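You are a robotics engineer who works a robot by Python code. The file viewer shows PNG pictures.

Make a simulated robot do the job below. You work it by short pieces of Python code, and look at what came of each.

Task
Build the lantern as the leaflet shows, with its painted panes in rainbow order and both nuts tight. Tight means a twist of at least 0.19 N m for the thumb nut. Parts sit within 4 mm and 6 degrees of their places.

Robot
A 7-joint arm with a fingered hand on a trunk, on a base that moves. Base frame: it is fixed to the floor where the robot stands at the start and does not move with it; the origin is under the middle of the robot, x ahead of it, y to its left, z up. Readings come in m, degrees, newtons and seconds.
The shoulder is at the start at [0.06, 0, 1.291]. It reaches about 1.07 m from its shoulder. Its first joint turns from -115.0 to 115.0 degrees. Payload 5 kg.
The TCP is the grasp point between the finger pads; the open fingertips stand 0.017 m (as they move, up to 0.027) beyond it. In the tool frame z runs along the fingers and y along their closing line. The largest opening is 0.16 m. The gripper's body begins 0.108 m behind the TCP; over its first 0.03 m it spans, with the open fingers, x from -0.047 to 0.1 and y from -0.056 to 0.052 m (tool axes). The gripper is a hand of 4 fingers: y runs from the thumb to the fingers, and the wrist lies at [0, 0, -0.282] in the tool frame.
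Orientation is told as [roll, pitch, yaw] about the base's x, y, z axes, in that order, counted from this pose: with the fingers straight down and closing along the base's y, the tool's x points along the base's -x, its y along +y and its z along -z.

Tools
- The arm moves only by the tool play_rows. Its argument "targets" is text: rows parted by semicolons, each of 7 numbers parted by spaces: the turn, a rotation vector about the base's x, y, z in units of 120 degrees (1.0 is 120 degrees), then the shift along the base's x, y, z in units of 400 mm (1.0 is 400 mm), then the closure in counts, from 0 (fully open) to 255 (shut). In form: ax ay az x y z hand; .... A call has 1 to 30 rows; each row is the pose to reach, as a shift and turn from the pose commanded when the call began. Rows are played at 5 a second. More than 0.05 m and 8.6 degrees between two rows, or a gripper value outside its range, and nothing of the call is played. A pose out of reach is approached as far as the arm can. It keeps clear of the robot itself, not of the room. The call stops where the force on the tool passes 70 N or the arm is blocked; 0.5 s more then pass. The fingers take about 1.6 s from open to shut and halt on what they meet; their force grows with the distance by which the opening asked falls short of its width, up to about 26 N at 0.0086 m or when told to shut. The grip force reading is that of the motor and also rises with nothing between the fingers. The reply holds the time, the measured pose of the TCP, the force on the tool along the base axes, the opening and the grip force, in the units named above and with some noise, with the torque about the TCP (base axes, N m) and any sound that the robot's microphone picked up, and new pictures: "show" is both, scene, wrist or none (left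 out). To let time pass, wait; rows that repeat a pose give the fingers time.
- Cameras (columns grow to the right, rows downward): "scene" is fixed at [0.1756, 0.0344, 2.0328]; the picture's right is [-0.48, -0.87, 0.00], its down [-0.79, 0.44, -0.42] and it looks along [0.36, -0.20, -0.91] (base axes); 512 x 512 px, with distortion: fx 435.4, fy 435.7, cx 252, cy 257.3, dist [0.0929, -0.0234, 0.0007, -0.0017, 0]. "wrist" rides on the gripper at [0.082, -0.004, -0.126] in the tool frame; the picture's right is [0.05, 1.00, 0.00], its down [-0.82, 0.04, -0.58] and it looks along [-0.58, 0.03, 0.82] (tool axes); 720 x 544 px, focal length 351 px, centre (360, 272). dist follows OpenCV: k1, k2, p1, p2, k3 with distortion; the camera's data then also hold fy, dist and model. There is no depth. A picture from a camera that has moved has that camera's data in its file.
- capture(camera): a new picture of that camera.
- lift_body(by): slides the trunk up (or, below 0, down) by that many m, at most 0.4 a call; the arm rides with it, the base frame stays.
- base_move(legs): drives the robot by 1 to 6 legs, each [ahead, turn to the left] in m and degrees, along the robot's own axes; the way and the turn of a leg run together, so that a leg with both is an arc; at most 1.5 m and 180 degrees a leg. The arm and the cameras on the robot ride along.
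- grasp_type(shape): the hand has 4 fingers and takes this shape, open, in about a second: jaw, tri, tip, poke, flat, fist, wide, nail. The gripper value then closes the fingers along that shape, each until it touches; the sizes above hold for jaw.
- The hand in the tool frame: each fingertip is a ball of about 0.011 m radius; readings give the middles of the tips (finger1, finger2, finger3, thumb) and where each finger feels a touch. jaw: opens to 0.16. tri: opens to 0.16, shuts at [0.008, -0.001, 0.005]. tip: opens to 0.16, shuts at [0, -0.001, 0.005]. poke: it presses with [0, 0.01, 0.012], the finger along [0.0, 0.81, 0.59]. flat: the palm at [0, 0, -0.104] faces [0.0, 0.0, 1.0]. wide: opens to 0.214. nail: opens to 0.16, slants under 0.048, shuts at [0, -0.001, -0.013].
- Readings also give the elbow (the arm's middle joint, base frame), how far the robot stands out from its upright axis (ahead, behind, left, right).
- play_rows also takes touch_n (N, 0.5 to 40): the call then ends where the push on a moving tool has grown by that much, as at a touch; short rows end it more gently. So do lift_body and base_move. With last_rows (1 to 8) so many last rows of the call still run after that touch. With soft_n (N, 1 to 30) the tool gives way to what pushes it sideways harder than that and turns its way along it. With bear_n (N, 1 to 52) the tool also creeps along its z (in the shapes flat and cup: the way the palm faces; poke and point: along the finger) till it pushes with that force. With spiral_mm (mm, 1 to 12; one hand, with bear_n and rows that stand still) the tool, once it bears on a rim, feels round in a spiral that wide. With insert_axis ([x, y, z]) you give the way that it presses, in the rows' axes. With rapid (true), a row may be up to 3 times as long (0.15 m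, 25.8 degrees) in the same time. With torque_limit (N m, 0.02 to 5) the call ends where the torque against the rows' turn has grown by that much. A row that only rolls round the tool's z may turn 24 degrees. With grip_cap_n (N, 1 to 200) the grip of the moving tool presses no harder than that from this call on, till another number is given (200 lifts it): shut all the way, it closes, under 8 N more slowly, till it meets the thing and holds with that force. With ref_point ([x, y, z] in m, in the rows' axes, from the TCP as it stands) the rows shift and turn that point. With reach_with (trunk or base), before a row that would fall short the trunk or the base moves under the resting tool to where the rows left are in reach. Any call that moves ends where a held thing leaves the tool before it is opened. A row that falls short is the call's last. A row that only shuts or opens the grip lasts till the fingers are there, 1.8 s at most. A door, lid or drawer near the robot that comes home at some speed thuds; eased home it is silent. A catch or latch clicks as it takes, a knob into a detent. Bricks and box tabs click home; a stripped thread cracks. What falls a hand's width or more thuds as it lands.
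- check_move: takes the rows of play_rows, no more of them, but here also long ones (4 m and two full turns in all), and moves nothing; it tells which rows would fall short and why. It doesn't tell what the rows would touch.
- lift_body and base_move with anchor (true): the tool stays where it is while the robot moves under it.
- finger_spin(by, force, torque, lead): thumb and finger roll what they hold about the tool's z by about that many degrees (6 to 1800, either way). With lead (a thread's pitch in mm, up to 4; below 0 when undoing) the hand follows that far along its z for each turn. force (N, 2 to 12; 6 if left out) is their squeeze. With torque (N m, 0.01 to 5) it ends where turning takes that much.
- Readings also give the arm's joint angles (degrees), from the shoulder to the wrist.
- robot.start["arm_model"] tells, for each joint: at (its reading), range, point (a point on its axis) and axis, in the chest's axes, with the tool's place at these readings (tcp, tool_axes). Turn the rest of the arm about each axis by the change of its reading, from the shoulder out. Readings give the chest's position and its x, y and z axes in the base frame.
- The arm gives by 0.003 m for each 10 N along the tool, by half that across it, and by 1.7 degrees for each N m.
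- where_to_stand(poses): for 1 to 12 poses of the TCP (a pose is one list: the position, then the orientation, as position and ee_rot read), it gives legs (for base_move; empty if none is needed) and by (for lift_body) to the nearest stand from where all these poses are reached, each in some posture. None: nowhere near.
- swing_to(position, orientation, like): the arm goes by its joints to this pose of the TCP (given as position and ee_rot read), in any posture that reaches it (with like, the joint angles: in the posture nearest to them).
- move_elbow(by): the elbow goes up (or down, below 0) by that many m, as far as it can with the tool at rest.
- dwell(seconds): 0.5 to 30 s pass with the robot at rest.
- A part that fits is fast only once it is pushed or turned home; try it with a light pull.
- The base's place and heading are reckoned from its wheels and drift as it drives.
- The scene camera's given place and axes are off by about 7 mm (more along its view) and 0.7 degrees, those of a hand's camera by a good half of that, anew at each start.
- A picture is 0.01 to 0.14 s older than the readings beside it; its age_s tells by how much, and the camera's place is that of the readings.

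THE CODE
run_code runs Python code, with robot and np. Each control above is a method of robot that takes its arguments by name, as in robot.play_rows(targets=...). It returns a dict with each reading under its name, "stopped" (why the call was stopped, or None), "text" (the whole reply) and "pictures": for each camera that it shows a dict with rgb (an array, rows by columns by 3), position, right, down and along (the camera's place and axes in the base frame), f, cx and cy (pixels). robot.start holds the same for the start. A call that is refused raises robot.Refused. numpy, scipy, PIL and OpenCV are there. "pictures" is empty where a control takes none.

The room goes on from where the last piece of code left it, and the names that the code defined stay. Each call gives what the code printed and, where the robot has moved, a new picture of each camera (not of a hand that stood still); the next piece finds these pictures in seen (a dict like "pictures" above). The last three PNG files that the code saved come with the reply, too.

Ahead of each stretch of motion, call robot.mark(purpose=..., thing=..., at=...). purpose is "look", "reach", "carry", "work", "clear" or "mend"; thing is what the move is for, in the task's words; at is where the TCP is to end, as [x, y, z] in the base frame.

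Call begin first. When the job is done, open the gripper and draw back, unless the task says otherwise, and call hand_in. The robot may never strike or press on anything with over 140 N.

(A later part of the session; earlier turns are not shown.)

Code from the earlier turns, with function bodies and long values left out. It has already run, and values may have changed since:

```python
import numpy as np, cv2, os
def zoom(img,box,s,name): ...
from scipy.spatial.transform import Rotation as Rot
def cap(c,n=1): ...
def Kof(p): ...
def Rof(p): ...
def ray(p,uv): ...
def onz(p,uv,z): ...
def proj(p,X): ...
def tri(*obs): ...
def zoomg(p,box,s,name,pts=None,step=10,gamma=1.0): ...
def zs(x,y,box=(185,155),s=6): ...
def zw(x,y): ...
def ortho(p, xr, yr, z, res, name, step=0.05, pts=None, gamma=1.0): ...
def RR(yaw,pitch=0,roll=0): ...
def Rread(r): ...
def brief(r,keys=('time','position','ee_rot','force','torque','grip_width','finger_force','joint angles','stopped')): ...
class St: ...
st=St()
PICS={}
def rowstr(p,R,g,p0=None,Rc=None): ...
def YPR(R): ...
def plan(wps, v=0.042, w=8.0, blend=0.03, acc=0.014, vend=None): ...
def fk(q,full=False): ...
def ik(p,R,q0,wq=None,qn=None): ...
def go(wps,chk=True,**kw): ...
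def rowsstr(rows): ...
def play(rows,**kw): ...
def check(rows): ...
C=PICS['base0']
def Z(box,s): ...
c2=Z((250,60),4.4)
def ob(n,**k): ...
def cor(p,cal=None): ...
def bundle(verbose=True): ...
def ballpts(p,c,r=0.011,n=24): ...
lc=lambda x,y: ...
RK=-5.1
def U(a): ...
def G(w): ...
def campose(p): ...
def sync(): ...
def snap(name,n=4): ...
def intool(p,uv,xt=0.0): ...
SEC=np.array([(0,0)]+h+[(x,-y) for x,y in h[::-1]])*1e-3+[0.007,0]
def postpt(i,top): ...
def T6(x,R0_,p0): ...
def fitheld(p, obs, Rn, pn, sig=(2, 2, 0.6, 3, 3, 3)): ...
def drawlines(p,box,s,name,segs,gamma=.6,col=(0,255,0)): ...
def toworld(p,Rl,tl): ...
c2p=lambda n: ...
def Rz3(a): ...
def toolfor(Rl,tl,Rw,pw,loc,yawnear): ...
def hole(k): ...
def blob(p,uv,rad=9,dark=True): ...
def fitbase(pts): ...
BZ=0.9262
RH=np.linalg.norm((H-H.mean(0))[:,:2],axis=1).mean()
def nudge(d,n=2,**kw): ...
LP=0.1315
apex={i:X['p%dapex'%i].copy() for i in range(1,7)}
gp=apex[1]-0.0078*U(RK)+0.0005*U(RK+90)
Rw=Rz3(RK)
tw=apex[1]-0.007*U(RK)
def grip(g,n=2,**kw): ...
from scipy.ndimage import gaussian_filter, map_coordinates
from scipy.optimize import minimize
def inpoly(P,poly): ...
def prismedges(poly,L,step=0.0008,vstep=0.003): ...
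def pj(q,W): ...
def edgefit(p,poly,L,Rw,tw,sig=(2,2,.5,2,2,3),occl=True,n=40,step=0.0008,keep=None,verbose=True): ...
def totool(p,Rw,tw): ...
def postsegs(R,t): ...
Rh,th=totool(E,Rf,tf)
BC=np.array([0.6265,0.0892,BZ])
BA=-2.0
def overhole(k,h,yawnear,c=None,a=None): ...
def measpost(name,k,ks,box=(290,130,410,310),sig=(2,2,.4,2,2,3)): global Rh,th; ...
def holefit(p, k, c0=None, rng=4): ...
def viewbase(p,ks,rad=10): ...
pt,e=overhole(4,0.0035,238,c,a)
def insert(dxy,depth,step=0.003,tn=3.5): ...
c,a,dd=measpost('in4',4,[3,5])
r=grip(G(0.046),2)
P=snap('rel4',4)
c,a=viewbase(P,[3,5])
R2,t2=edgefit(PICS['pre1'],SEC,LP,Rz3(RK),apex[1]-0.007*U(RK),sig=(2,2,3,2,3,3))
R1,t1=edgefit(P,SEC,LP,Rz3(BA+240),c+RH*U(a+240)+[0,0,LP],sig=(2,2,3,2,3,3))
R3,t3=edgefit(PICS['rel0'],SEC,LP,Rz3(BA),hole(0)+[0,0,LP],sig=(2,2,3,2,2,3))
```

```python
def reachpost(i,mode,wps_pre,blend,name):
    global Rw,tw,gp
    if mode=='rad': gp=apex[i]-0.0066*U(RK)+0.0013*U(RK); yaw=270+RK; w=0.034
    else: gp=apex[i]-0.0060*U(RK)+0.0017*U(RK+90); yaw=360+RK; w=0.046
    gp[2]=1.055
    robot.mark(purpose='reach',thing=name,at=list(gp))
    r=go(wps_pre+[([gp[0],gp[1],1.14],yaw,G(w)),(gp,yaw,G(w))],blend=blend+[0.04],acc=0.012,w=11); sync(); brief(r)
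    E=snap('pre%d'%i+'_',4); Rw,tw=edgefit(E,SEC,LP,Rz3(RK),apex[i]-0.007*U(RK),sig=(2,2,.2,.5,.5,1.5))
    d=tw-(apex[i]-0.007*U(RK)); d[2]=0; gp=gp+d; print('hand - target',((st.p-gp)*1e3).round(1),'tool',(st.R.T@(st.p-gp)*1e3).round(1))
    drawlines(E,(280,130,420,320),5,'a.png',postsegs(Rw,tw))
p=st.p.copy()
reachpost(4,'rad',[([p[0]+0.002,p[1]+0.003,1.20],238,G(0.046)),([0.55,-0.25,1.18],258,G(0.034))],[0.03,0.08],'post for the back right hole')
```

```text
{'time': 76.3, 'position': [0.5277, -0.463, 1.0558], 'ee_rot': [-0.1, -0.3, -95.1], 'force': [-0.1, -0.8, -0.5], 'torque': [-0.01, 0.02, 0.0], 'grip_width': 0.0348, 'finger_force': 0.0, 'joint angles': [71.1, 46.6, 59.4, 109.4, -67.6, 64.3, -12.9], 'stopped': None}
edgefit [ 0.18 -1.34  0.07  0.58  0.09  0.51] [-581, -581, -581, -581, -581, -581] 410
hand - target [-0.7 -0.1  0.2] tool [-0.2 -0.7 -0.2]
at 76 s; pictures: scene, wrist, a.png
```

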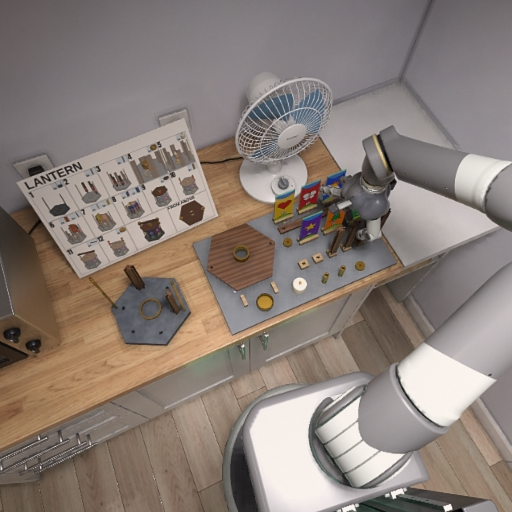

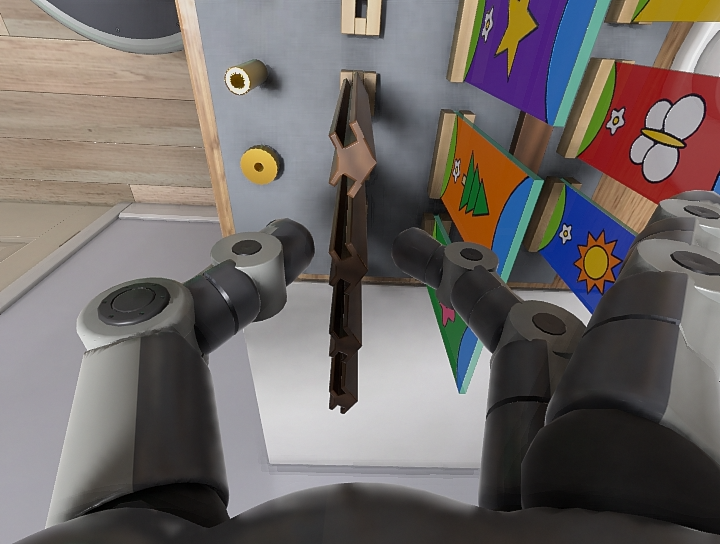

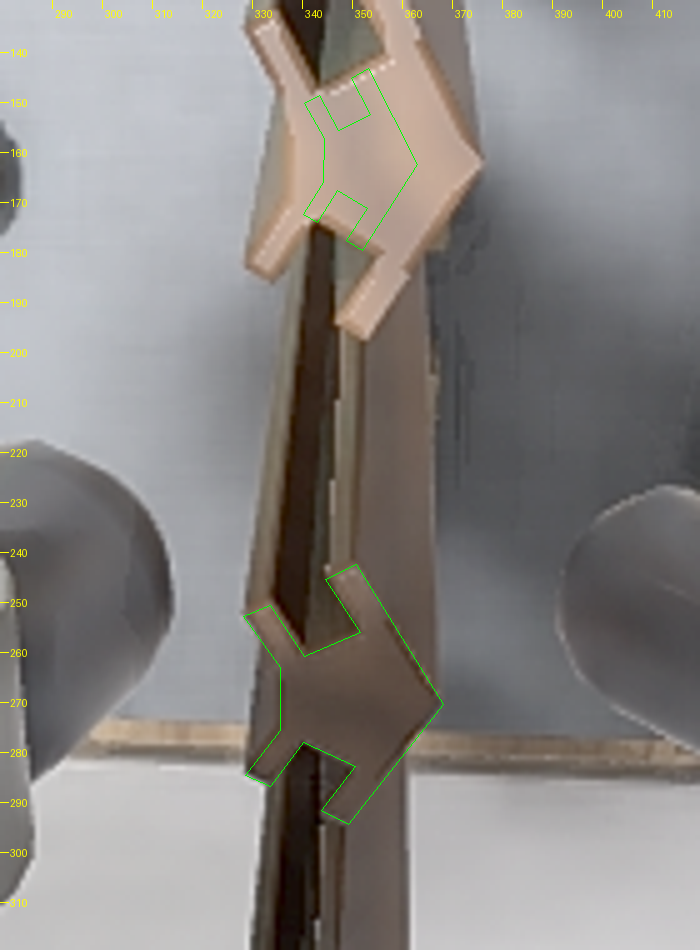

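```python
def edgeprof(p,q,W,Tw,half=12,sm=0.7):
    img=np.sqrt(p['rgb'].astype(np.float32)/255); s_=gaussian_filter(img,(sm,sm,0)); gy,gx=np.gradient(s_,axis=(0,1))
    uv0=pj(q,W); t2=pj(q,W+Tw*1e-4)-uv0; t2/=np.linalg.norm(t2,axis=1)[:,None]; nr=np.c_[-t2[:,1],t2[:,0]]
    off=np.arange(-half,half+.01,0.25); UV=uv0[:,None]+nr[:,None]*off[None,:,None]; prof=np.zeros(UV.shape[:2])
    for c in range(3):
        prof+=(map_coordinates(gx[...,c],[UV[...,1],UV[...,0]],order=3,mode='nearest')*nr[:,:1]+map_coordinates(gy[...,c],[UV[...,1],UV[...,0]],order=3,mode='nearest')*nr[:,1:])**2
    ok=(uv0[:,0]>3)&(uv0[:,0]<716)&(uv0[:,1]>3)&(uv0[:,1]<480); prof[~ok]=0
    return uv0,nr,np.log1p(np.sqrt(prof)/0.015)
def modelfit(p,gen,x0,sig,half=12,ncand=1500,verbose=True,wprior=1.0):
    # gen(x)-> world points, tangents
    q=cor(p); x0=np.array(x0,float); sig=np.array(sig,float); W,Tw=gen(x0); uv0,nr,prof=edgeprof(p,q,W,Tw,half); ar=np.arange(len(W)); n=prof.shape[1]
    def score(x,pr):
        o=((pj(q,gen(x)[0])-uv0)*nr).sum(1); k=np.clip((o+half)*4,0,n-1.001); i=k.astype(int); f=k-i
        return -(pr[ar,i]*(1-f)+pr[ar,i+1]*f).sum()+wprior*(((x-x0)/sig)**2).sum()
    pb=gaussian_filter(prof,(0,4)); rng=np.random.default_rng(0); cand=x0+rng.normal(size=(ncand,len(x0)))*sig*.8; cand[0]=x0
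    sc=np.array([score(x,pb) for x in cand]); res=[]
    for x in cand[np.argsort(sc)[:3]]:
        x=minimize(score,x,args=(pb,),method='Powell',options={'xtol':1e-2,'ftol':1e-4,'direc':np.diag(sig*.2)}).x
        m=minimize(score,x,args=(prof,),method='Nelder-Mead',options={'xatol':5e-3,'fatol':1e-2,'initial_simplex':np.vstack([x,x+np.diag(sig*.12)]),'maxfev':2000}); res.append((m.fun,m.x))
    res.sort(key=lambda a:a[0])
    if verbose: print('fit',res[0][1].round(2),[round(a[0]) for a in res],len(W))
    return res[0][1]
def polypts(V,step):
    P=[];T=[]
    for a,b in zip(V,np.roll(V,-1,0)):
        l=np.linalg.norm(b-a);m=max(int(l/step),2)
        for t in (np.arange(m)+.5)/m: P.append(a+(b-a)*t);T.append((b-a)/l)
    return np.array(P),np.array(T)
def circ(r,z,n=60):
    t=np.linspace(0,2*np.pi,n,endpoint=False); return np.c_[r*np.cos(t),r*np.sin(t),np.full(n,z)],np.c_[-np.sin(t),np.cos(t),0*t]
def basemodel(Rhex,ks=range(6)):
    L=[polypts(np.array([Rhex*U(60*k) for k in range(6)]),0.004)]
    for k in ks: L.append(polypts(np.array([(RH+a*.0033)*U(60*k)+b*.00455*U(60*k+90) for a,b in[(1,1),(-1,1),(-1,-1),(1,-1)]]),0.0008))
    return np.vstack([l[0] for l in L]),np.vstack([l[1] for l in L])
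def genbase(x,Pm):
    R=Rz3(BA+x[3]); return Pm[0]@R.T+BC+x[:3]*1e-3,Pm[1]@R.T
print([np.linalg.norm((onz(cor(C),c2(*u),BZ)-BC)[:2]).round(4) for u in[(913,352),(203,665),(501,843),(196,283)]])
for nm in ['base0','over0','near0','near0b','in0','in0b','rel0','over4','near4','in4','rel4']:
    Pm=basemodel(0.1035); print(nm,PICS[nm]['tcp'],end=' '); modelfit(PICS[nm],lambda x:genbase(x,Pm),np.zeros(4),(2,2,3,.4),half=8,ncand=500)
```

```text
[np.float64(0.1029), np.float64(0.1041), np.float64(0.1043), np.float64(0.1033)]
base0 [0.5623 0.0687 1.2035] fit [ 0.67 -0.06  1.67 -0.02] [-833, -833, -833] 378
over0 [0.697  0.0857 1.099 ] fit [ 0.63  0.97  1.53 -0.05] [-969, -969, -969] 378
near0 [0.6971 0.0866 1.0653] fit [ 0.42 -0.12  1.49 -0.08] [-726, -726, -726] 378
near0b [0.6981 0.0868 1.0636] fit [-0.18 -0.06  1.72 -0.03] [-713, -713, -713] 378
in0 [0.6979 0.0868 1.0477] fit [-0.71  0.37  1.61 -0.1 ] [-664, -664, -664] 378
in0b [0.699  0.0866 1.0461] fit [ 0.35 -0.12  1.32  0.08] [-684, -684, -684] 378
rel0 [0.6992 0.0865 1.042 ] fit [ 0.09 -0.26  0.69 -0.11] [-593, -593, -593] 378
over4 [0.5919 0.0295 1.0879] fit [ 0.16 -0.51  2.9  -0.03] [-478, -478, -478] 378
near4 [0.5888 0.0292 1.0615] fit [-0.57 -0.13  1.1   0.09] [-390, -390, -390] 378
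in4 [0.5898 0.0311 1.0481] fit [-0.74 -0.25  3.65  0.03] [-383, -383, -383] 378
rel4 [0.5903 0.0307 1.0475] fit [-0.06  0.09  2.53  0.04] [-391, -391, -391] 378
at 76 s; pictures: none, as the robot has not moved
```

```python
for i in apex: apex[i][2]=1.065
def carrypost(k,yaw,mid,blend,ks,name):
    global Rh,th,c,a,dd,pt,e
    r=grip(255,3,grip_cap_n=13)
    E=snap('g',3); Rh,th=totool(E,Rw,tw); th[1]=-0.0013; th[2]=(st.p[2]-1.065); print(th)
    pt,e=overhole(k,0.02,yaw); p=st.p.copy()
    robot.mark(purpose='carry',thing=name,at=list(pt-[0,0,.034]))
    r=go([(p+[0,0,0.03],None,255)]+mid(p,pt,e)+[(pt,e,255)],blend=[0.005]+blend,acc=0.010,w=8.4); sync(); brief(r); print((st.p-pt)*1e3,r['touch'])
    c,a,dd=measpost('over%d'%k,k,ks,sig=(2,2,.2,2,2,3))
carrypost(5,208,lambda p,pt,e:[([p[0],p[1],1.235],None,255),([0.61,-0.2,1.225],235,255),([pt[0],pt[1]-0.005,1.19],e,255)],[0.025,0.1,0.05],[1,2,3,5],'post into the back right hole')
```

```text
t 78.6 w 0.0106 F 12.8 touch [None, [0.0013, 0.0076, 0.0054], None, [0.001, -0.006, 0.0039]] tips [[0.0306, 0.1025, 0.0026], [-0.0004, 0.0156, 0.0059], [-0.0299, 0.1006, 0.0014], [-0.0007, -0.0159, 0.0042]] force [0.1, 0.0, 0.4] None
[ 0.0002 -0.0013 -0.0096]
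{'time': 83.5, 'position': [0.6568, 0.0228, 1.0809], 'ee_rot': [0.1, -0.6, -152.7], 'force': [-0.1, 0.1, 0.2], 'torque': [-0.02, 0.0, -0.01], 'grip_width': 0.0109, 'finger_force': 12.7, 'joint angles': [7.4, 43.3, 51.5, 100.9, -58.1, 66.6, 91.3], 'stopped': None}
[-3.1922 -1.3851 -1.6082] [None, [0.0011, 0.0071, 0.0051], None, [-0.0006, -0.0063, 0.0042]]
 hole 1 [-0.5  0.8] 0.94; hole 2 [-0.7  0.7] 0.93; hole 3 [-0.7  0.5] 0.93; hole 5 [0.  0.2] 0.87;
edgefit [ 2.93 -0.74 -0.01  0.22  2.42  1.17] [-837, -837, -837, -837, -837, -802] 392
peg-hole mm [-4.5  1.6 18.5] rot [2.6 0.9 1.1] top in hand [-0.5  1.6 -9.6]
at 84 s; pictures: scene, wrist, a.png
```

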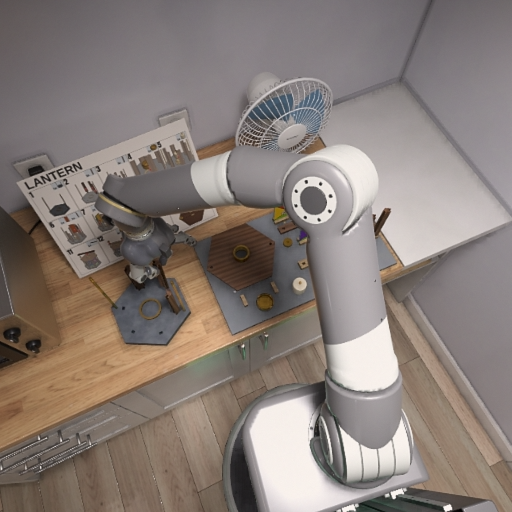

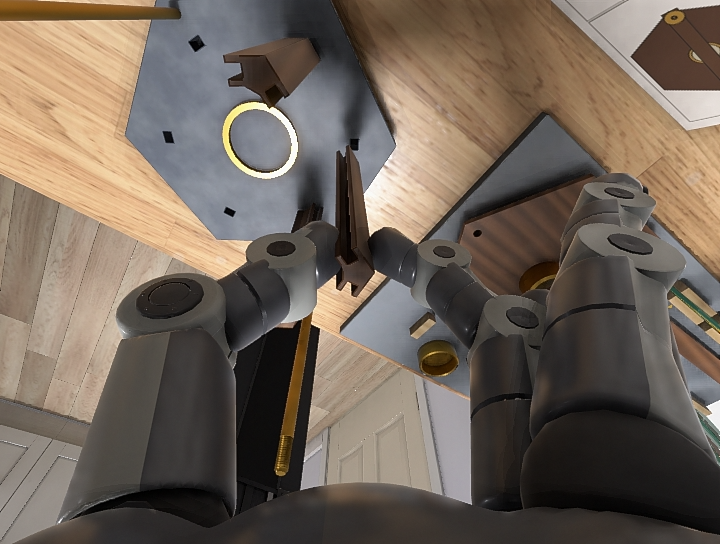

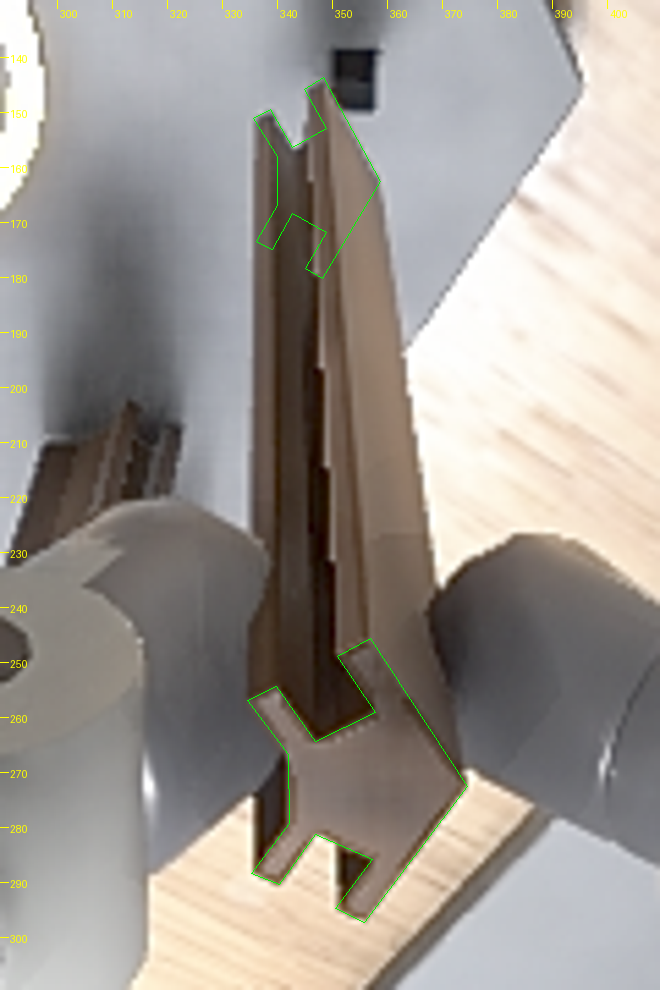

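```python
def lowerpost(k,yaw,ks,h=0.004):
    global c,a,dd,pt,e
    pt,e=overhole(k,h,yaw,c,a)
    r=go([(pt,e,255)],acc=0.008,chk=False); sync(); print((st.p-pt)*1e3,r['touch'],r['force'])
    c,a,dd=measpost('near%d'%k,k,ks,sig=(2,2,.2,2,2,3))
lowerpost(5,208,[1,2,3])
```

```text
[0.3224 0.3552 0.1016] [None, [0.0012, 0.0088, 0.0052], None, [0.0003, -0.0064, 0.0032]] [0.1, 0.0, -0.4]
 hole 1 [-1.5 -0.5] 0.93; hole 2 [-1.4 -0.5] 0.94; hole 3 [-1.4 -0.4] 0.93;
edgefit [ 0.01 -0.04 -0.04 -0.07 -0.01  0.05] [-852, -852, -852, -852, -852, -852] 397
peg-hole mm [0.7 0.8 4.1] rot [-0.2  0.2 -0. ] top in hand [-0.5  1.6 -9.6]
at 85 s; pictures: scene, wrist, a.png
```

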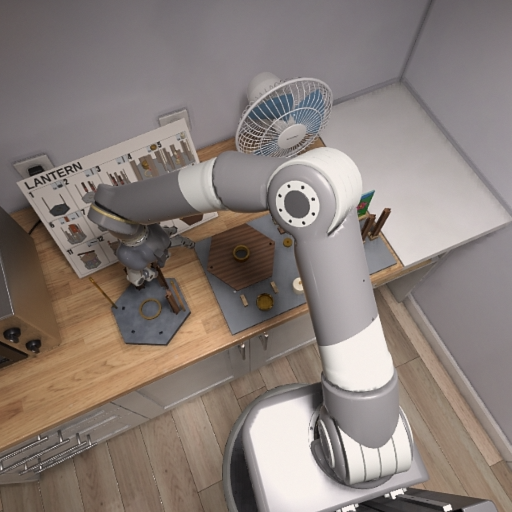

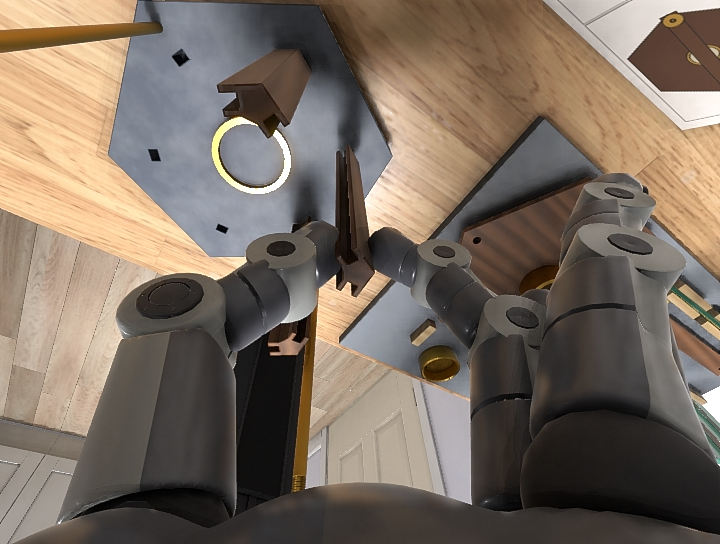

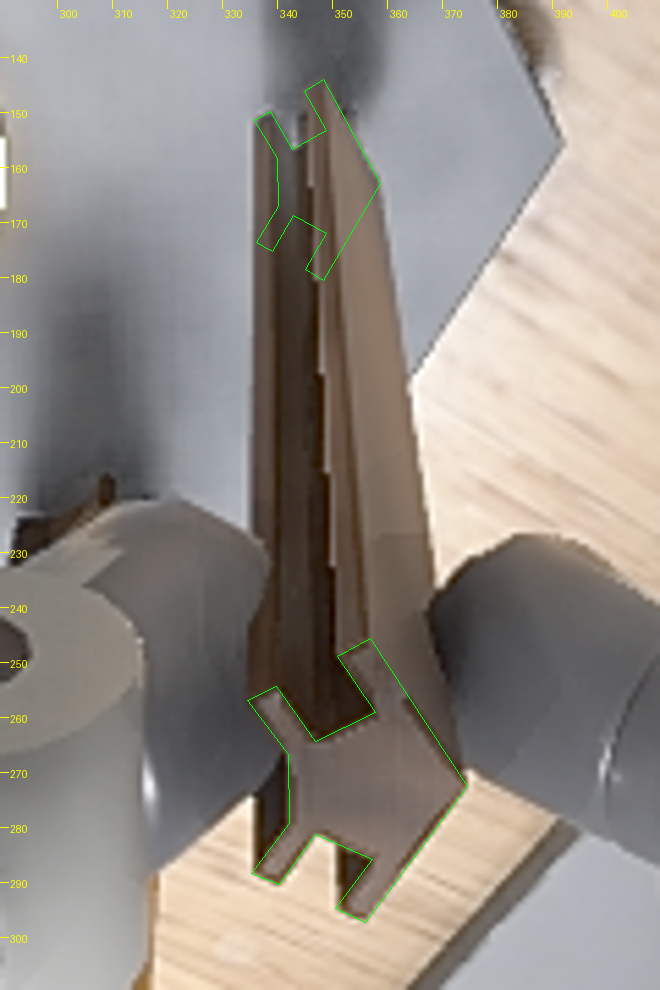

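```python
r=insert(-dd*0.7,0.024,tn=5)
c,a,dd=measpost('in5',5,[1,2,3],sig=(2,2,1,2,2,3))
```

```text
moved [ 2.3 -0.4 -6.2] [-1.0, 0.0, 1.4] 13.2 stopped in row 5: the force on the tool changed by as much as was asked; the commanded pose now lies on the row's line, as far along as the tool got None
 hole 1 [ 0.  -0.8] 0.95; hole 2 [ 0.3 -1. ] 0.94; hole 3 [ 0.5 -0.8] 0.93;
edgefit [-0.04 -0.94 -0.73  0.18 -0.09 -0.07] [-842, -841, -841, -841, -841, -841] 396
peg-hole mm [ 1.2  0.5 -2.8] rot [-0.2 -0.1 -0. ] top in hand [-1.4  1.6 -8.8]
at 86 s; pictures: scene, wrist, a.png
```

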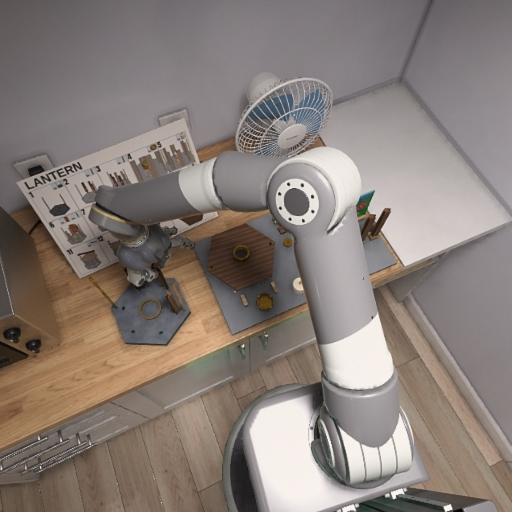

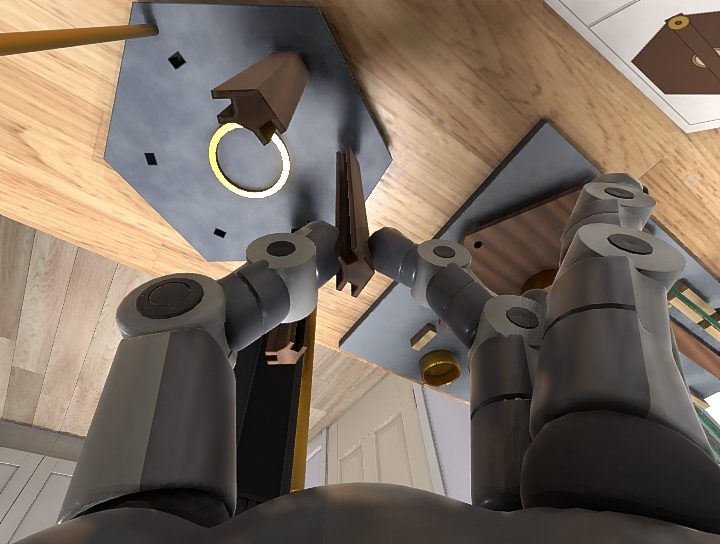

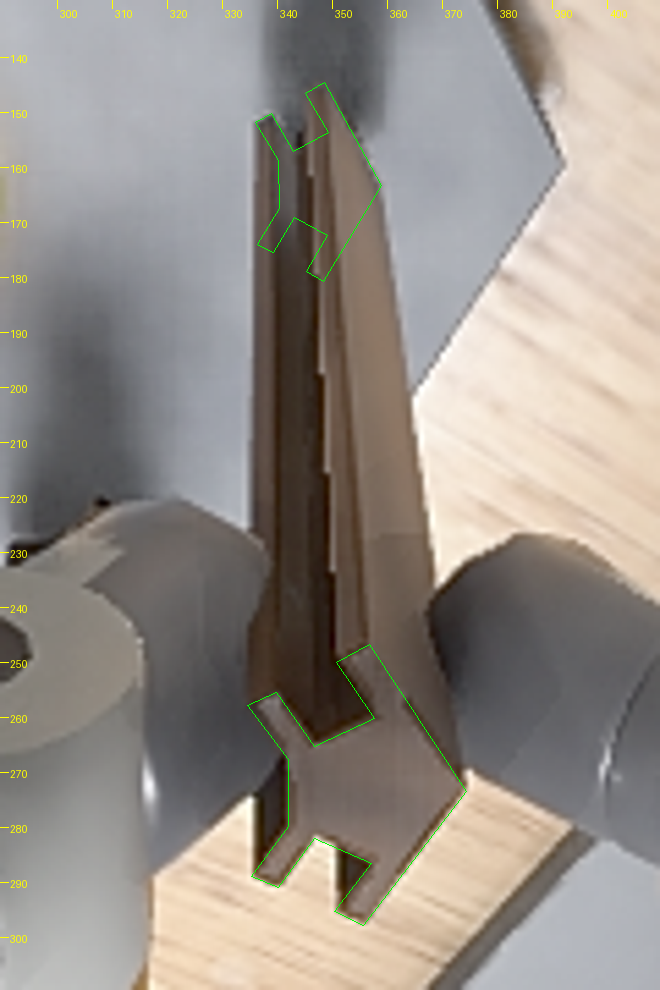

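```python
def retry(dxy,depth=0.019,up=0.0015,tn=4):
    p0=st.p.copy(); p=p0+np.r_[dxy[:2],up]; Rc=st.R.copy(); n=int(np.ceil((depth+up)/0.003))
    rows=[(p,Rc,st.g)]+[(p-[0,0,(depth+up)*i/n],Rc,st.g) for i in range(1,n+1)]
    r=play(rows,touch_n=tn); sync(); print('moved',((st.p-p0)*1e3).round(1),r['force'],r['finger_force'],r['stopped']); return r
robot.mark(purpose='mend',thing='post into the back right hole',at=list(st.p-[0,0,.013]))
r=retry(np.array([-0.0014,-0.0006]))
th[2]=-0.0096; th[0]=-0.0006
c,a,dd=measpost('in5',5,[1,2,3],sig=(2,2,.3,2,2,3))
```

```text
moved [-2.  -1.3 -0.1] [-0.2, 0.7, -0.8] 13.1 stopped in row 4: the force on the tool changed by as much as was asked; the commanded pose now lies on the row's line, as far along as the tool got
 hole 1 [-0.7 -0.1] 0.94; hole 2 [-0.6 -0.1] 0.95; hole 3 [-0.6 -0.1] 0.94;
edgefit [ 0.02 -0.19 -0.05  0.03  0.4   0.22] [-846, -846, -846, -846, -845, -845] 396
peg-hole mm [ 0.  -0.2 -2.2] rot [0.2 0.2 0.2] top in hand [-0.8  1.6 -9.5]
at 87 s; pictures: scene, wrist, a.png
```

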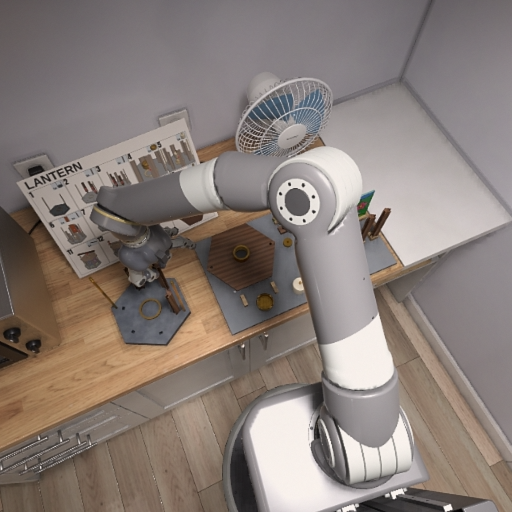

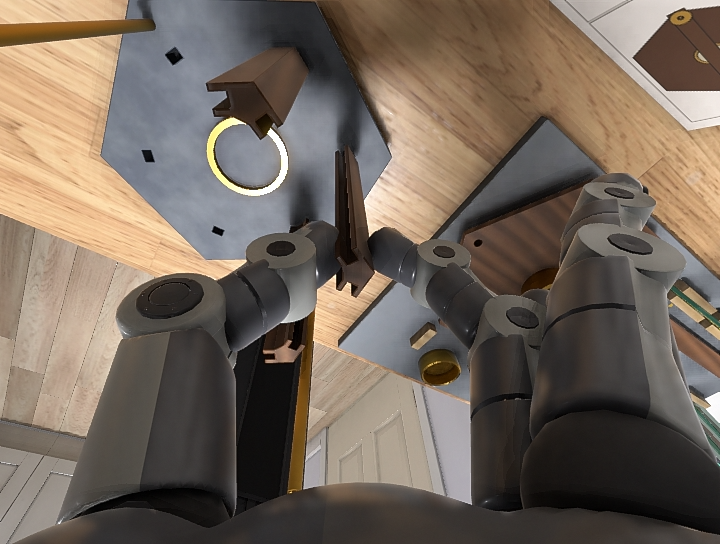

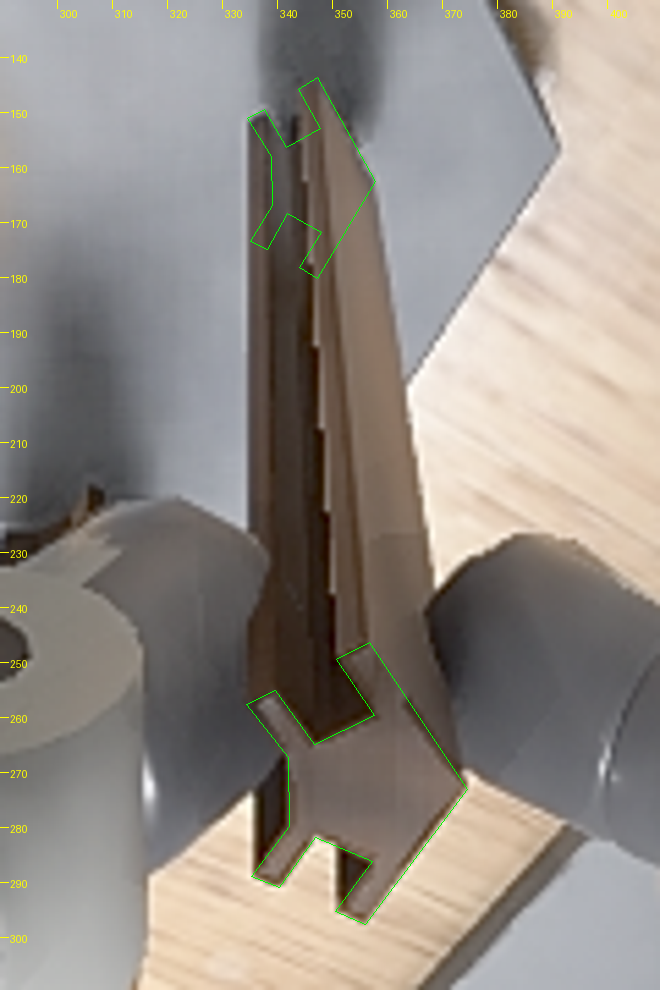

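```python
r=insert(np.zeros(2),0.018,tn=6)
c,a,dd=measpost('in5',5,[1,2,3],sig=(2,2,.5,2,2,3))
```

```text
moved [  0.1   3.  -13. ] [0.0, 0.3, 1.2] 13.5 stopped in row 7: the force on the tool changed by as much as was asked; the commanded pose now lies on the row's line, as far along as the tool got None
 hole 1 [-0.5  0.8] 0.94; hole 2 [-0.5  0.8] 0.93; hole 3 [-0.3  0.9] 0.94;
edgefit [-0.23 -0.21 -0.09 -0.23 -0.59  0.02] [-832, -832, -832, -832, -832, -832] 394
peg-hole mm [ -0.2   0.4 -15.3] rot [-0.4  0.1  0.2] top in hand [-1.   1.4 -9.5]
at 90 s; pictures: scene, wrist, a.png
```

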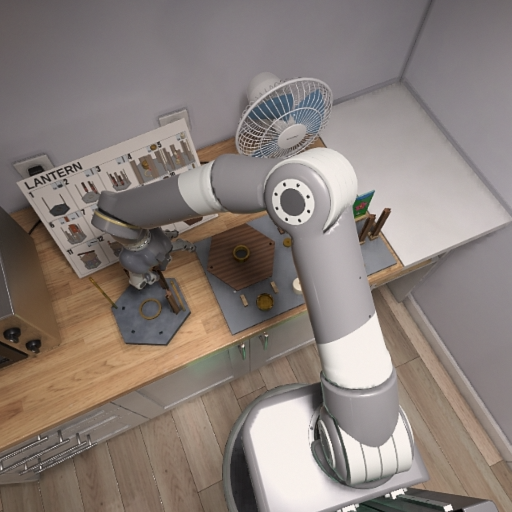

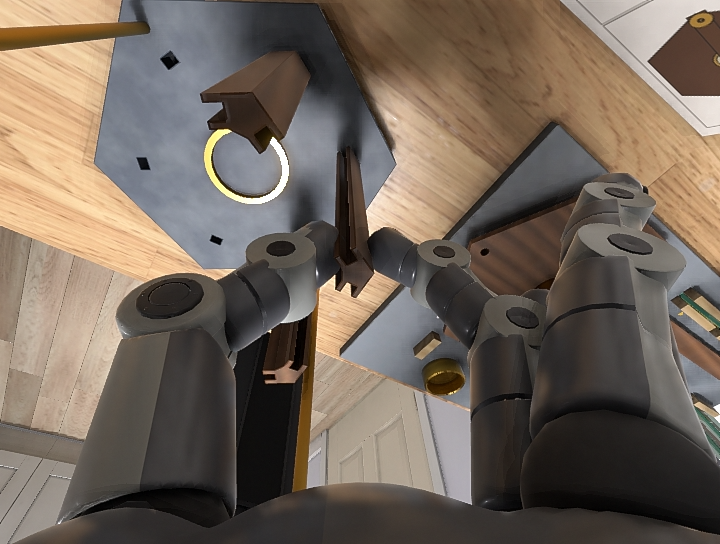

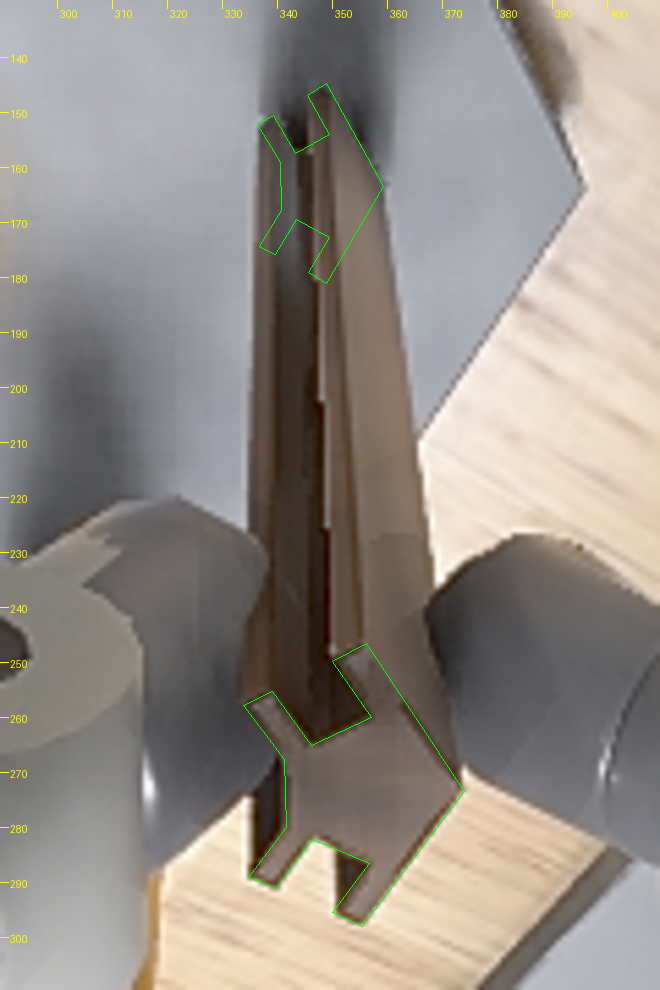

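```python
def release(w,name):
    robot.mark(purpose='clear',thing=name,at=list(st.p)); r=play([(st.p,st.R,G(w))]*1); sync(); print('released',r['time'],r['grip_width'],r['force']); return r
r=release(0.036,'post in the back right hole')
if r['grip_width']<0.028: r=play([(st.p,st.R,G(0.036))]*2); sync(); print(r['grip_width'])
P=snap('rel5',3)
p=st.p.copy()
reachpost(3,'tan',[([p[0],p[1],1.20],210,G(0.036)),([0.56,-0.27,1.18],330,G(0.046))],[0.03,0.08],'post for the hole by the far rod')
```

```text
released 91.0 0.0366 [0.6, 0.1, 0.3]
{'time': 96.1, 'position': [0.534, -0.4179, 1.0533], 'ee_rot': [0.2, -0.1, -5.1], 'force': [-0.9, -0.1, 0.1], 'torque': [-0.03, 0.0, 0.0], 'grip_width': 0.0428, 'finger_force': 0.1, 'joint angles': [74.2, 53.8, 70.0, 113.8, -80.0, 71.1, -92.9], 'stopped': None}
edgefit [0.13 0.21 0.18 0.06 0.17 0.03] [-1090, -1090, -1090, -1090, -1090, -1090] 588
hand - target [ 1.4  0.  -2.1] tool [-1.3  0.1  2.1]
at 96 s; pictures: scene, wrist, a.png
```

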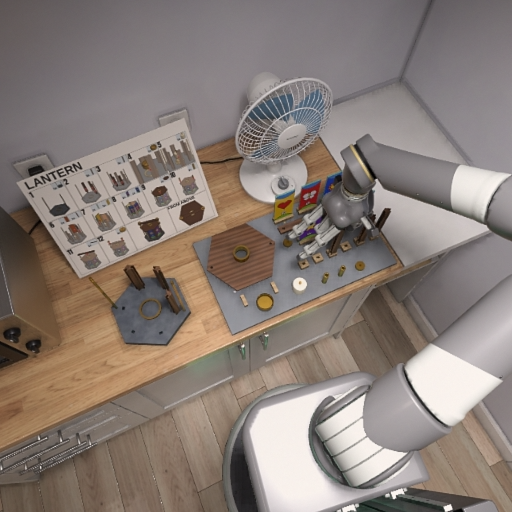

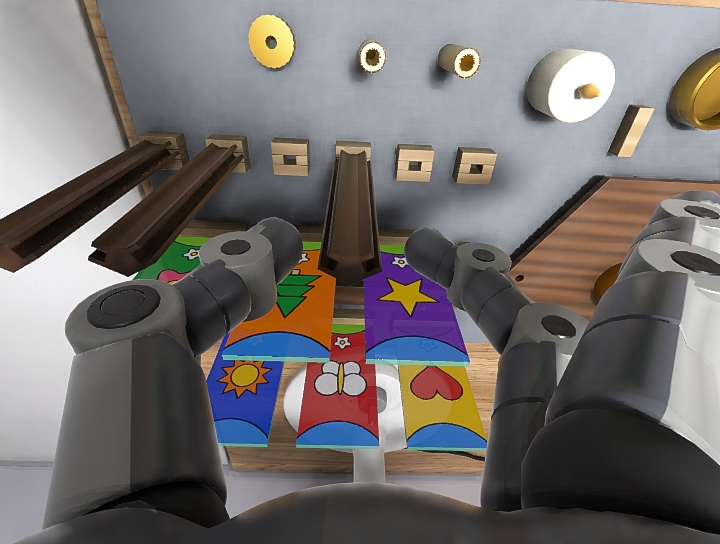

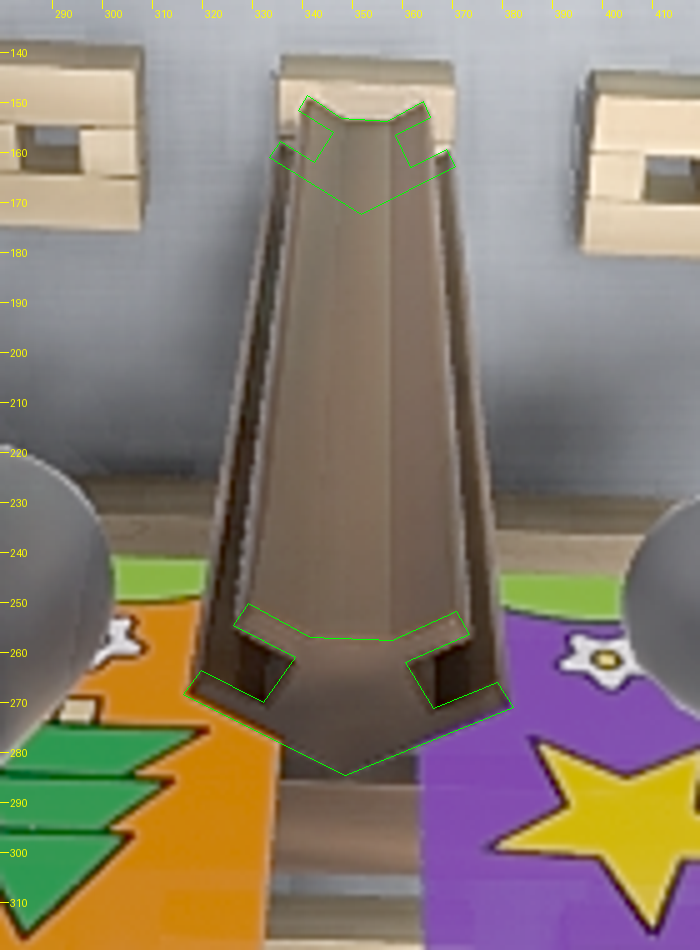

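```python
r=play([(gp+[-0.0006,0,0.0005],st.R,G(0.040))]); sync(); print((st.p-gp)*1e3)
carrypost(1,418,lambda p,pt,e:[([p[0],p[1]+0.01,1.21],None,255),([0.60,-0.12,1.235],390,255),([pt[0]-0.004,pt[1]-0.008,1.225],e,255)],[0.06,0.1,0.035],[1,2],'post into the hole by the far rod')
```

```text
[-0.9097 -2.9944 -0.3352]
t 98.4 w 0.0161 F 10.9 touch [None, [0.0084, 0.0061, 0.0025], None, [0.0095, -0.0095, 0.0024]] tips [[0.0308, 0.1101, -0.0036], [-0.0001, 0.0113, 0.0029], [-0.0307, 0.1037, 0.001], [-0.0002, -0.0158, 0.0022]] force [5.0, -0.3, 2.3] None
[ 0.0025 -0.0013 -0.0098]
STOPPED stopped in row 5: the held thing left the tool; the commanded pose is now the measured one
{'time': 99.7, 'position': [0.5328, -0.4175, 1.1097], 'ee_rot': [0.3, -0.4, -5.0], 'force': [0.2, -0.6, 0.2], 'torque': [0.02, 0.02, -0.01], 'grip_width': 0.0, 'finger_force': 10.0, 'joint angles': [77.6, 48.8, 75.5, 113.0, -75.1, 75.6, -98.1], 'stopped': 'stopped in row 5: the held thing left the tool; the commanded pose is now the measured one'}
Traceback (most recent call last):
  File "code61", line 3, in <module>
    carrypost(1,418,lambda p,pt,e:[([p[0],p[1]+0.01,1.21],None,255),([0.60,-0.12,1.235],390,255),([pt[0]-0.004,pt[1]-0.008,1.225],e,255)],[0.06,0.1,0.035],[1,2],'post into the hole by the far rod')
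    ~~~~~~~~~^^^^^^^^^^^^^^^^^^^^^^^^^^^^^^^^^^^^^^^^^^^^^^^^^^^^^^^^^^^^^^^^^^^^^^^^^^^^^^^^^^^^^^^^^^^^^^^^^^^^^^^^^^^^^^^^^^^^^^^^^^^^^^^^^^^^^^^^^^^^^^^^^^^^^^^^^^^^^^^^^^^^^^^^^^^^^^^^^^^^^^^^
  File "code55", line 9, in carrypost
    r=go([(p+[0,0,0.03],None,255)]+mid(p,pt,e)+[(pt,e,255)],blend=[0.005]+blend,acc=0.010,w=8.4); sync(); brief(r); print((st.p-pt)*1e3,r['touch'])
                                                                                                                                        ~^^^^^^^^^
KeyError: 'touch'
at 100 s; pictures: scene, wrist
```

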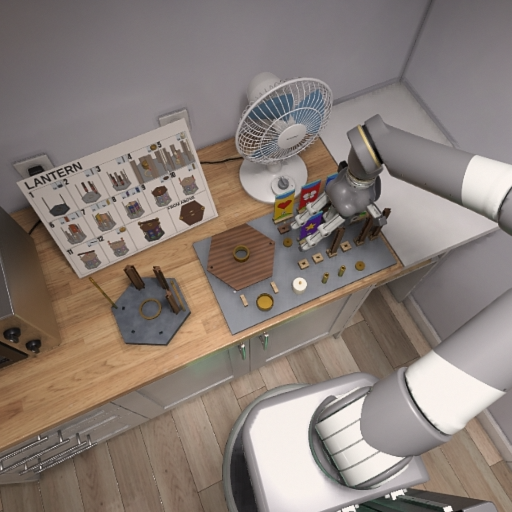

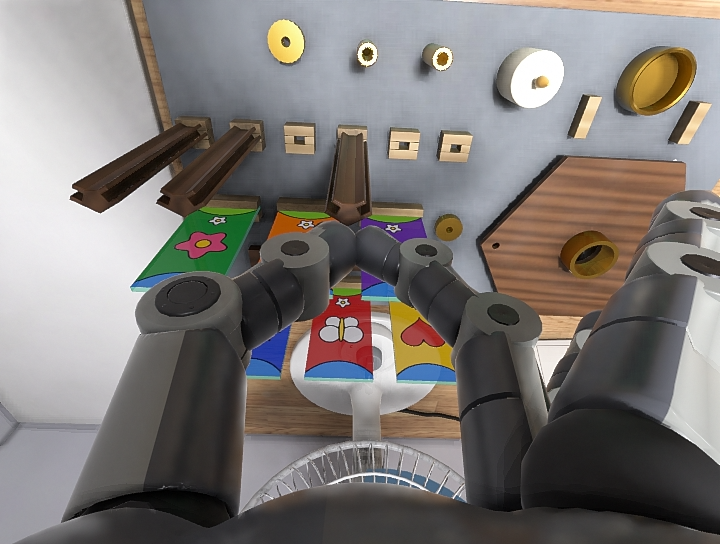

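```python
sync(); st.g=255
def carrypost(k,yaw,mid,blend,ks,name,grip_=True):
    global Rh,th,c,a,dd,pt,e
    if grip_:
        r=grip(255,2,grip_cap_n=13)
        t=r.get('touch')
        assert t and t[1] and t[3] and abs(t[1][0])<0.003 and abs(t[3][0])<0.004 and r['finger_force']>6,'bad grip'
        E=snap('g',2); Rh,th=totool(E,Rw,tw); th[1]=0.0008; th[2]=(st.p[2]-1.065); Rh=Rot.from_euler('x',2.2,degrees=True).as_matrix()@Rh
    pt,e=overhole(k,0.02,yaw); p=st.p.copy()
    robot.mark(purpose='carry',thing=name,at=list(pt-[0,0,.034]))
    r=go([(p+[0,0,0.03],None,255)]+mid(p,pt,e)+[(pt,e,255)],blend=[0.005]+blend,acc=0.010,w=8.4); sync(); brief(r); print((st.p-pt)*1e3,r.get('touch'))
    assert not r['stopped']
    c,a,dd=measpost('over%d'%k,k,ks,sig=(2,2,.2,2,2,3))
# test of the tilt sign against the last radial hold
print(PICS['over5']['Rt'].T@toworld(PICS['over5'],*totool(PICS['over5'],PICS['over5']['Rt']@Rh,np.zeros(3)))[0]@[0,0,-1] if False else Rot.from_euler('x',2.2,degrees=True).as_matrix()@[0,0,1])
def reachpost(i,mode,wps_pre,blend,name,purpose='reach',zup=1.14):
    global Rw,tw,gp
    if mode=='rad': gp=apex[i]-0.0066*U(RK)+0.0008*U(RK); yaw=270+RK; w=0.036
    gp[2]=1.055
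    robot.mark(purpose=purpose,thing=name,at=list(gp))
    r=go(wps_pre+[([gp[0],gp[1],zup],yaw,G(w)),(gp,yaw,G(w))],blend=blend+[0.02 if zup<1.13 else 0.04],acc=0.012,w=11); sync(); brief(r)
    E=snap('pre%d'%i+'_',4); Rw,tw=edgefit(E,SEC,LP,Rz3(RK),apex[i]-0.007*U(RK),sig=(2,2,.2,.5,.5,1.5))
    d=tw-(apex[i]-0.007*U(RK)); d[2]=0; gp=gp+d; print('hand - target',((st.p-gp)*1e3).round(1),'tool',(st.R.T@(st.p-gp)*1e3).round(1))
    drawlines(E,(280,130,420,320),5,'a.png',postsegs(Rw,tw))
reachpost(3,'rad',[],[],'post for the front left hole',purpose='mend',zup=1.105)
```

```text
[ 0.     -0.0384  0.9993]
{'time': 103.1, 'position': [0.5309, -0.419, 1.0543], 'ee_rot': [-0.1, 0.0, -95.2], 'force': [0.3, -0.2, -0.5], 'torque': [-0.03, 0.02, -0.03], 'grip_width': 0.0346, 'finger_force': 0.1, 'joint angles': [70.5, 46.8, 62.7, 113.9, -70.1, 63.8, -5.4], 'stopped': None}
edgefit [ 0.41 -0.94 -0.   -0.01 -0.11  0.49] [-750, -750, -750, -750, -750, -750] 410
hand - target [-0.6  0.7  0.8] tool [ 0.6 -0.6 -0.8]
at 103 s; pictures: scene, wrist, a.png
```

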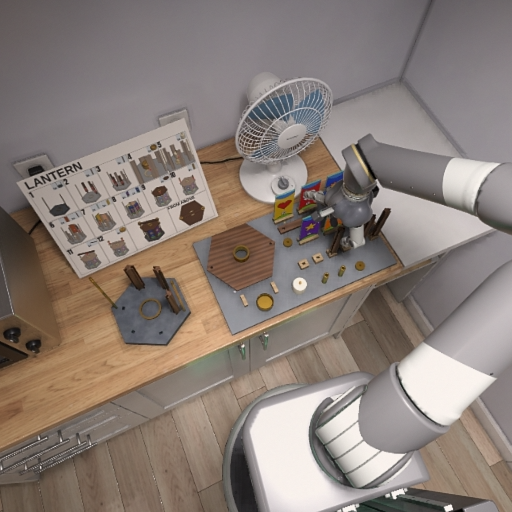

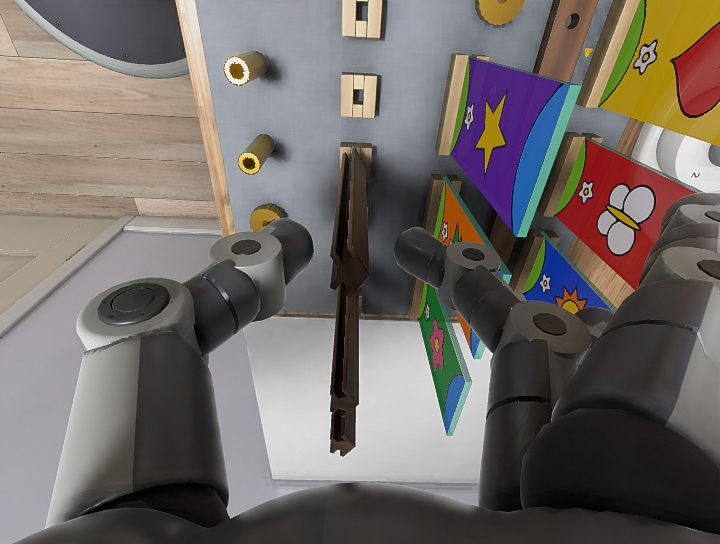

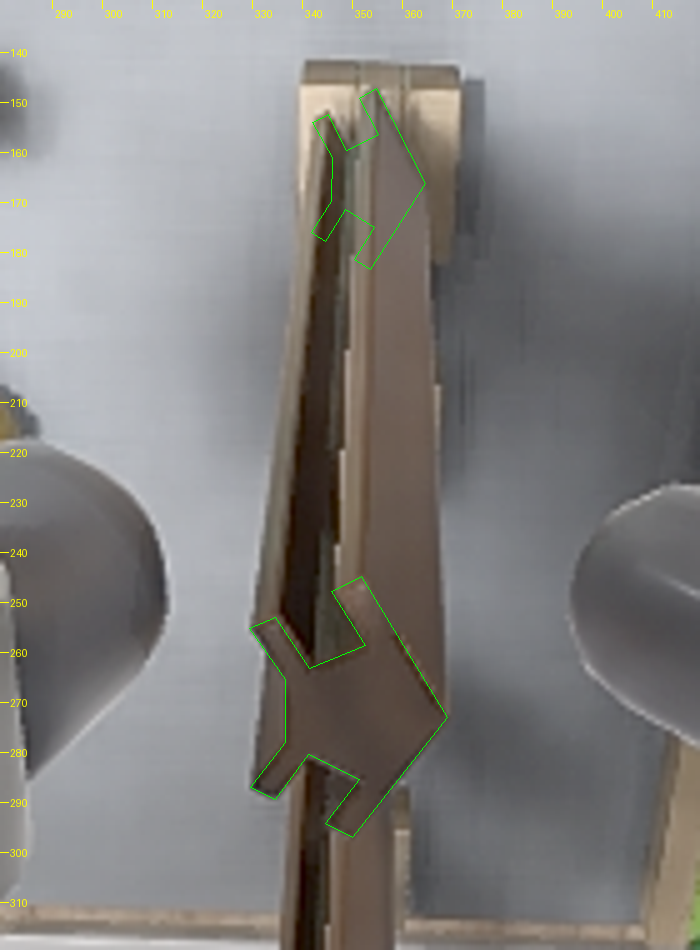

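```python
carrypost(2,388,lambda p,pt,e:[([p[0],p[1]+0.005,1.19],None,255),([0.505,0.0,1.2],350,255),([0.53,0.13,1.19],382,255),([pt[0]-0.003,pt[1],1.165],e,255)],[0.07,0.1,0.05,0.035],[1,2,3],'post into the front left hole')
```

```text
t 105.0 w 0.0095 F 12.6 touch [None, [-0.0004, 0.0087, 0.0056], None, [0.0, -0.0059, 0.0042]] tips [[0.0305, 0.1079, -0.0033], [-0.0001, 0.0146, 0.0055], [-0.03, 0.109, -0.0013], [-0.0002, -0.0167, 0.0038]] force [-0.4, 0.2, -0.2] None
{'time': 110.2, 'position': [0.5918, 0.1513, 1.0829], 'ee_rot': [2.2, 0.2, 27.4], 'force': [0.6, -0.9, -0.2], 'torque': [-0.01, 0.04, -0.01], 'grip_width': 0.0099, 'finger_force': 13.3, 'joint angles': [3.0, 53.8, 67.9, 102.8, -74.8, 74.7, -67.8], 'stopped': None}
[-0.8217 -0.5819 -1.5394] [None, [0.0004, 0.0083, 0.0056], None, [0.0004, -0.0055, 0.0041]]
 hole 1 [0.6 0.1] 0.4; hole 2 [ 0.7 -0.1] 0.27; hole 3 [0.8 0.1] 0.78;
edgefit [ 0.47 -2.11  0.09  0.76  0.08 -1.47] [-674, -674, -674, -674, -674, -674] 399
peg-hole mm [-2.1 -0.4 18.6] rot [-0.4  0.9 -1.6] top in hand [-2.5  1.3 -9.5]
at 110 s; pictures: scene, wrist, a.png
```

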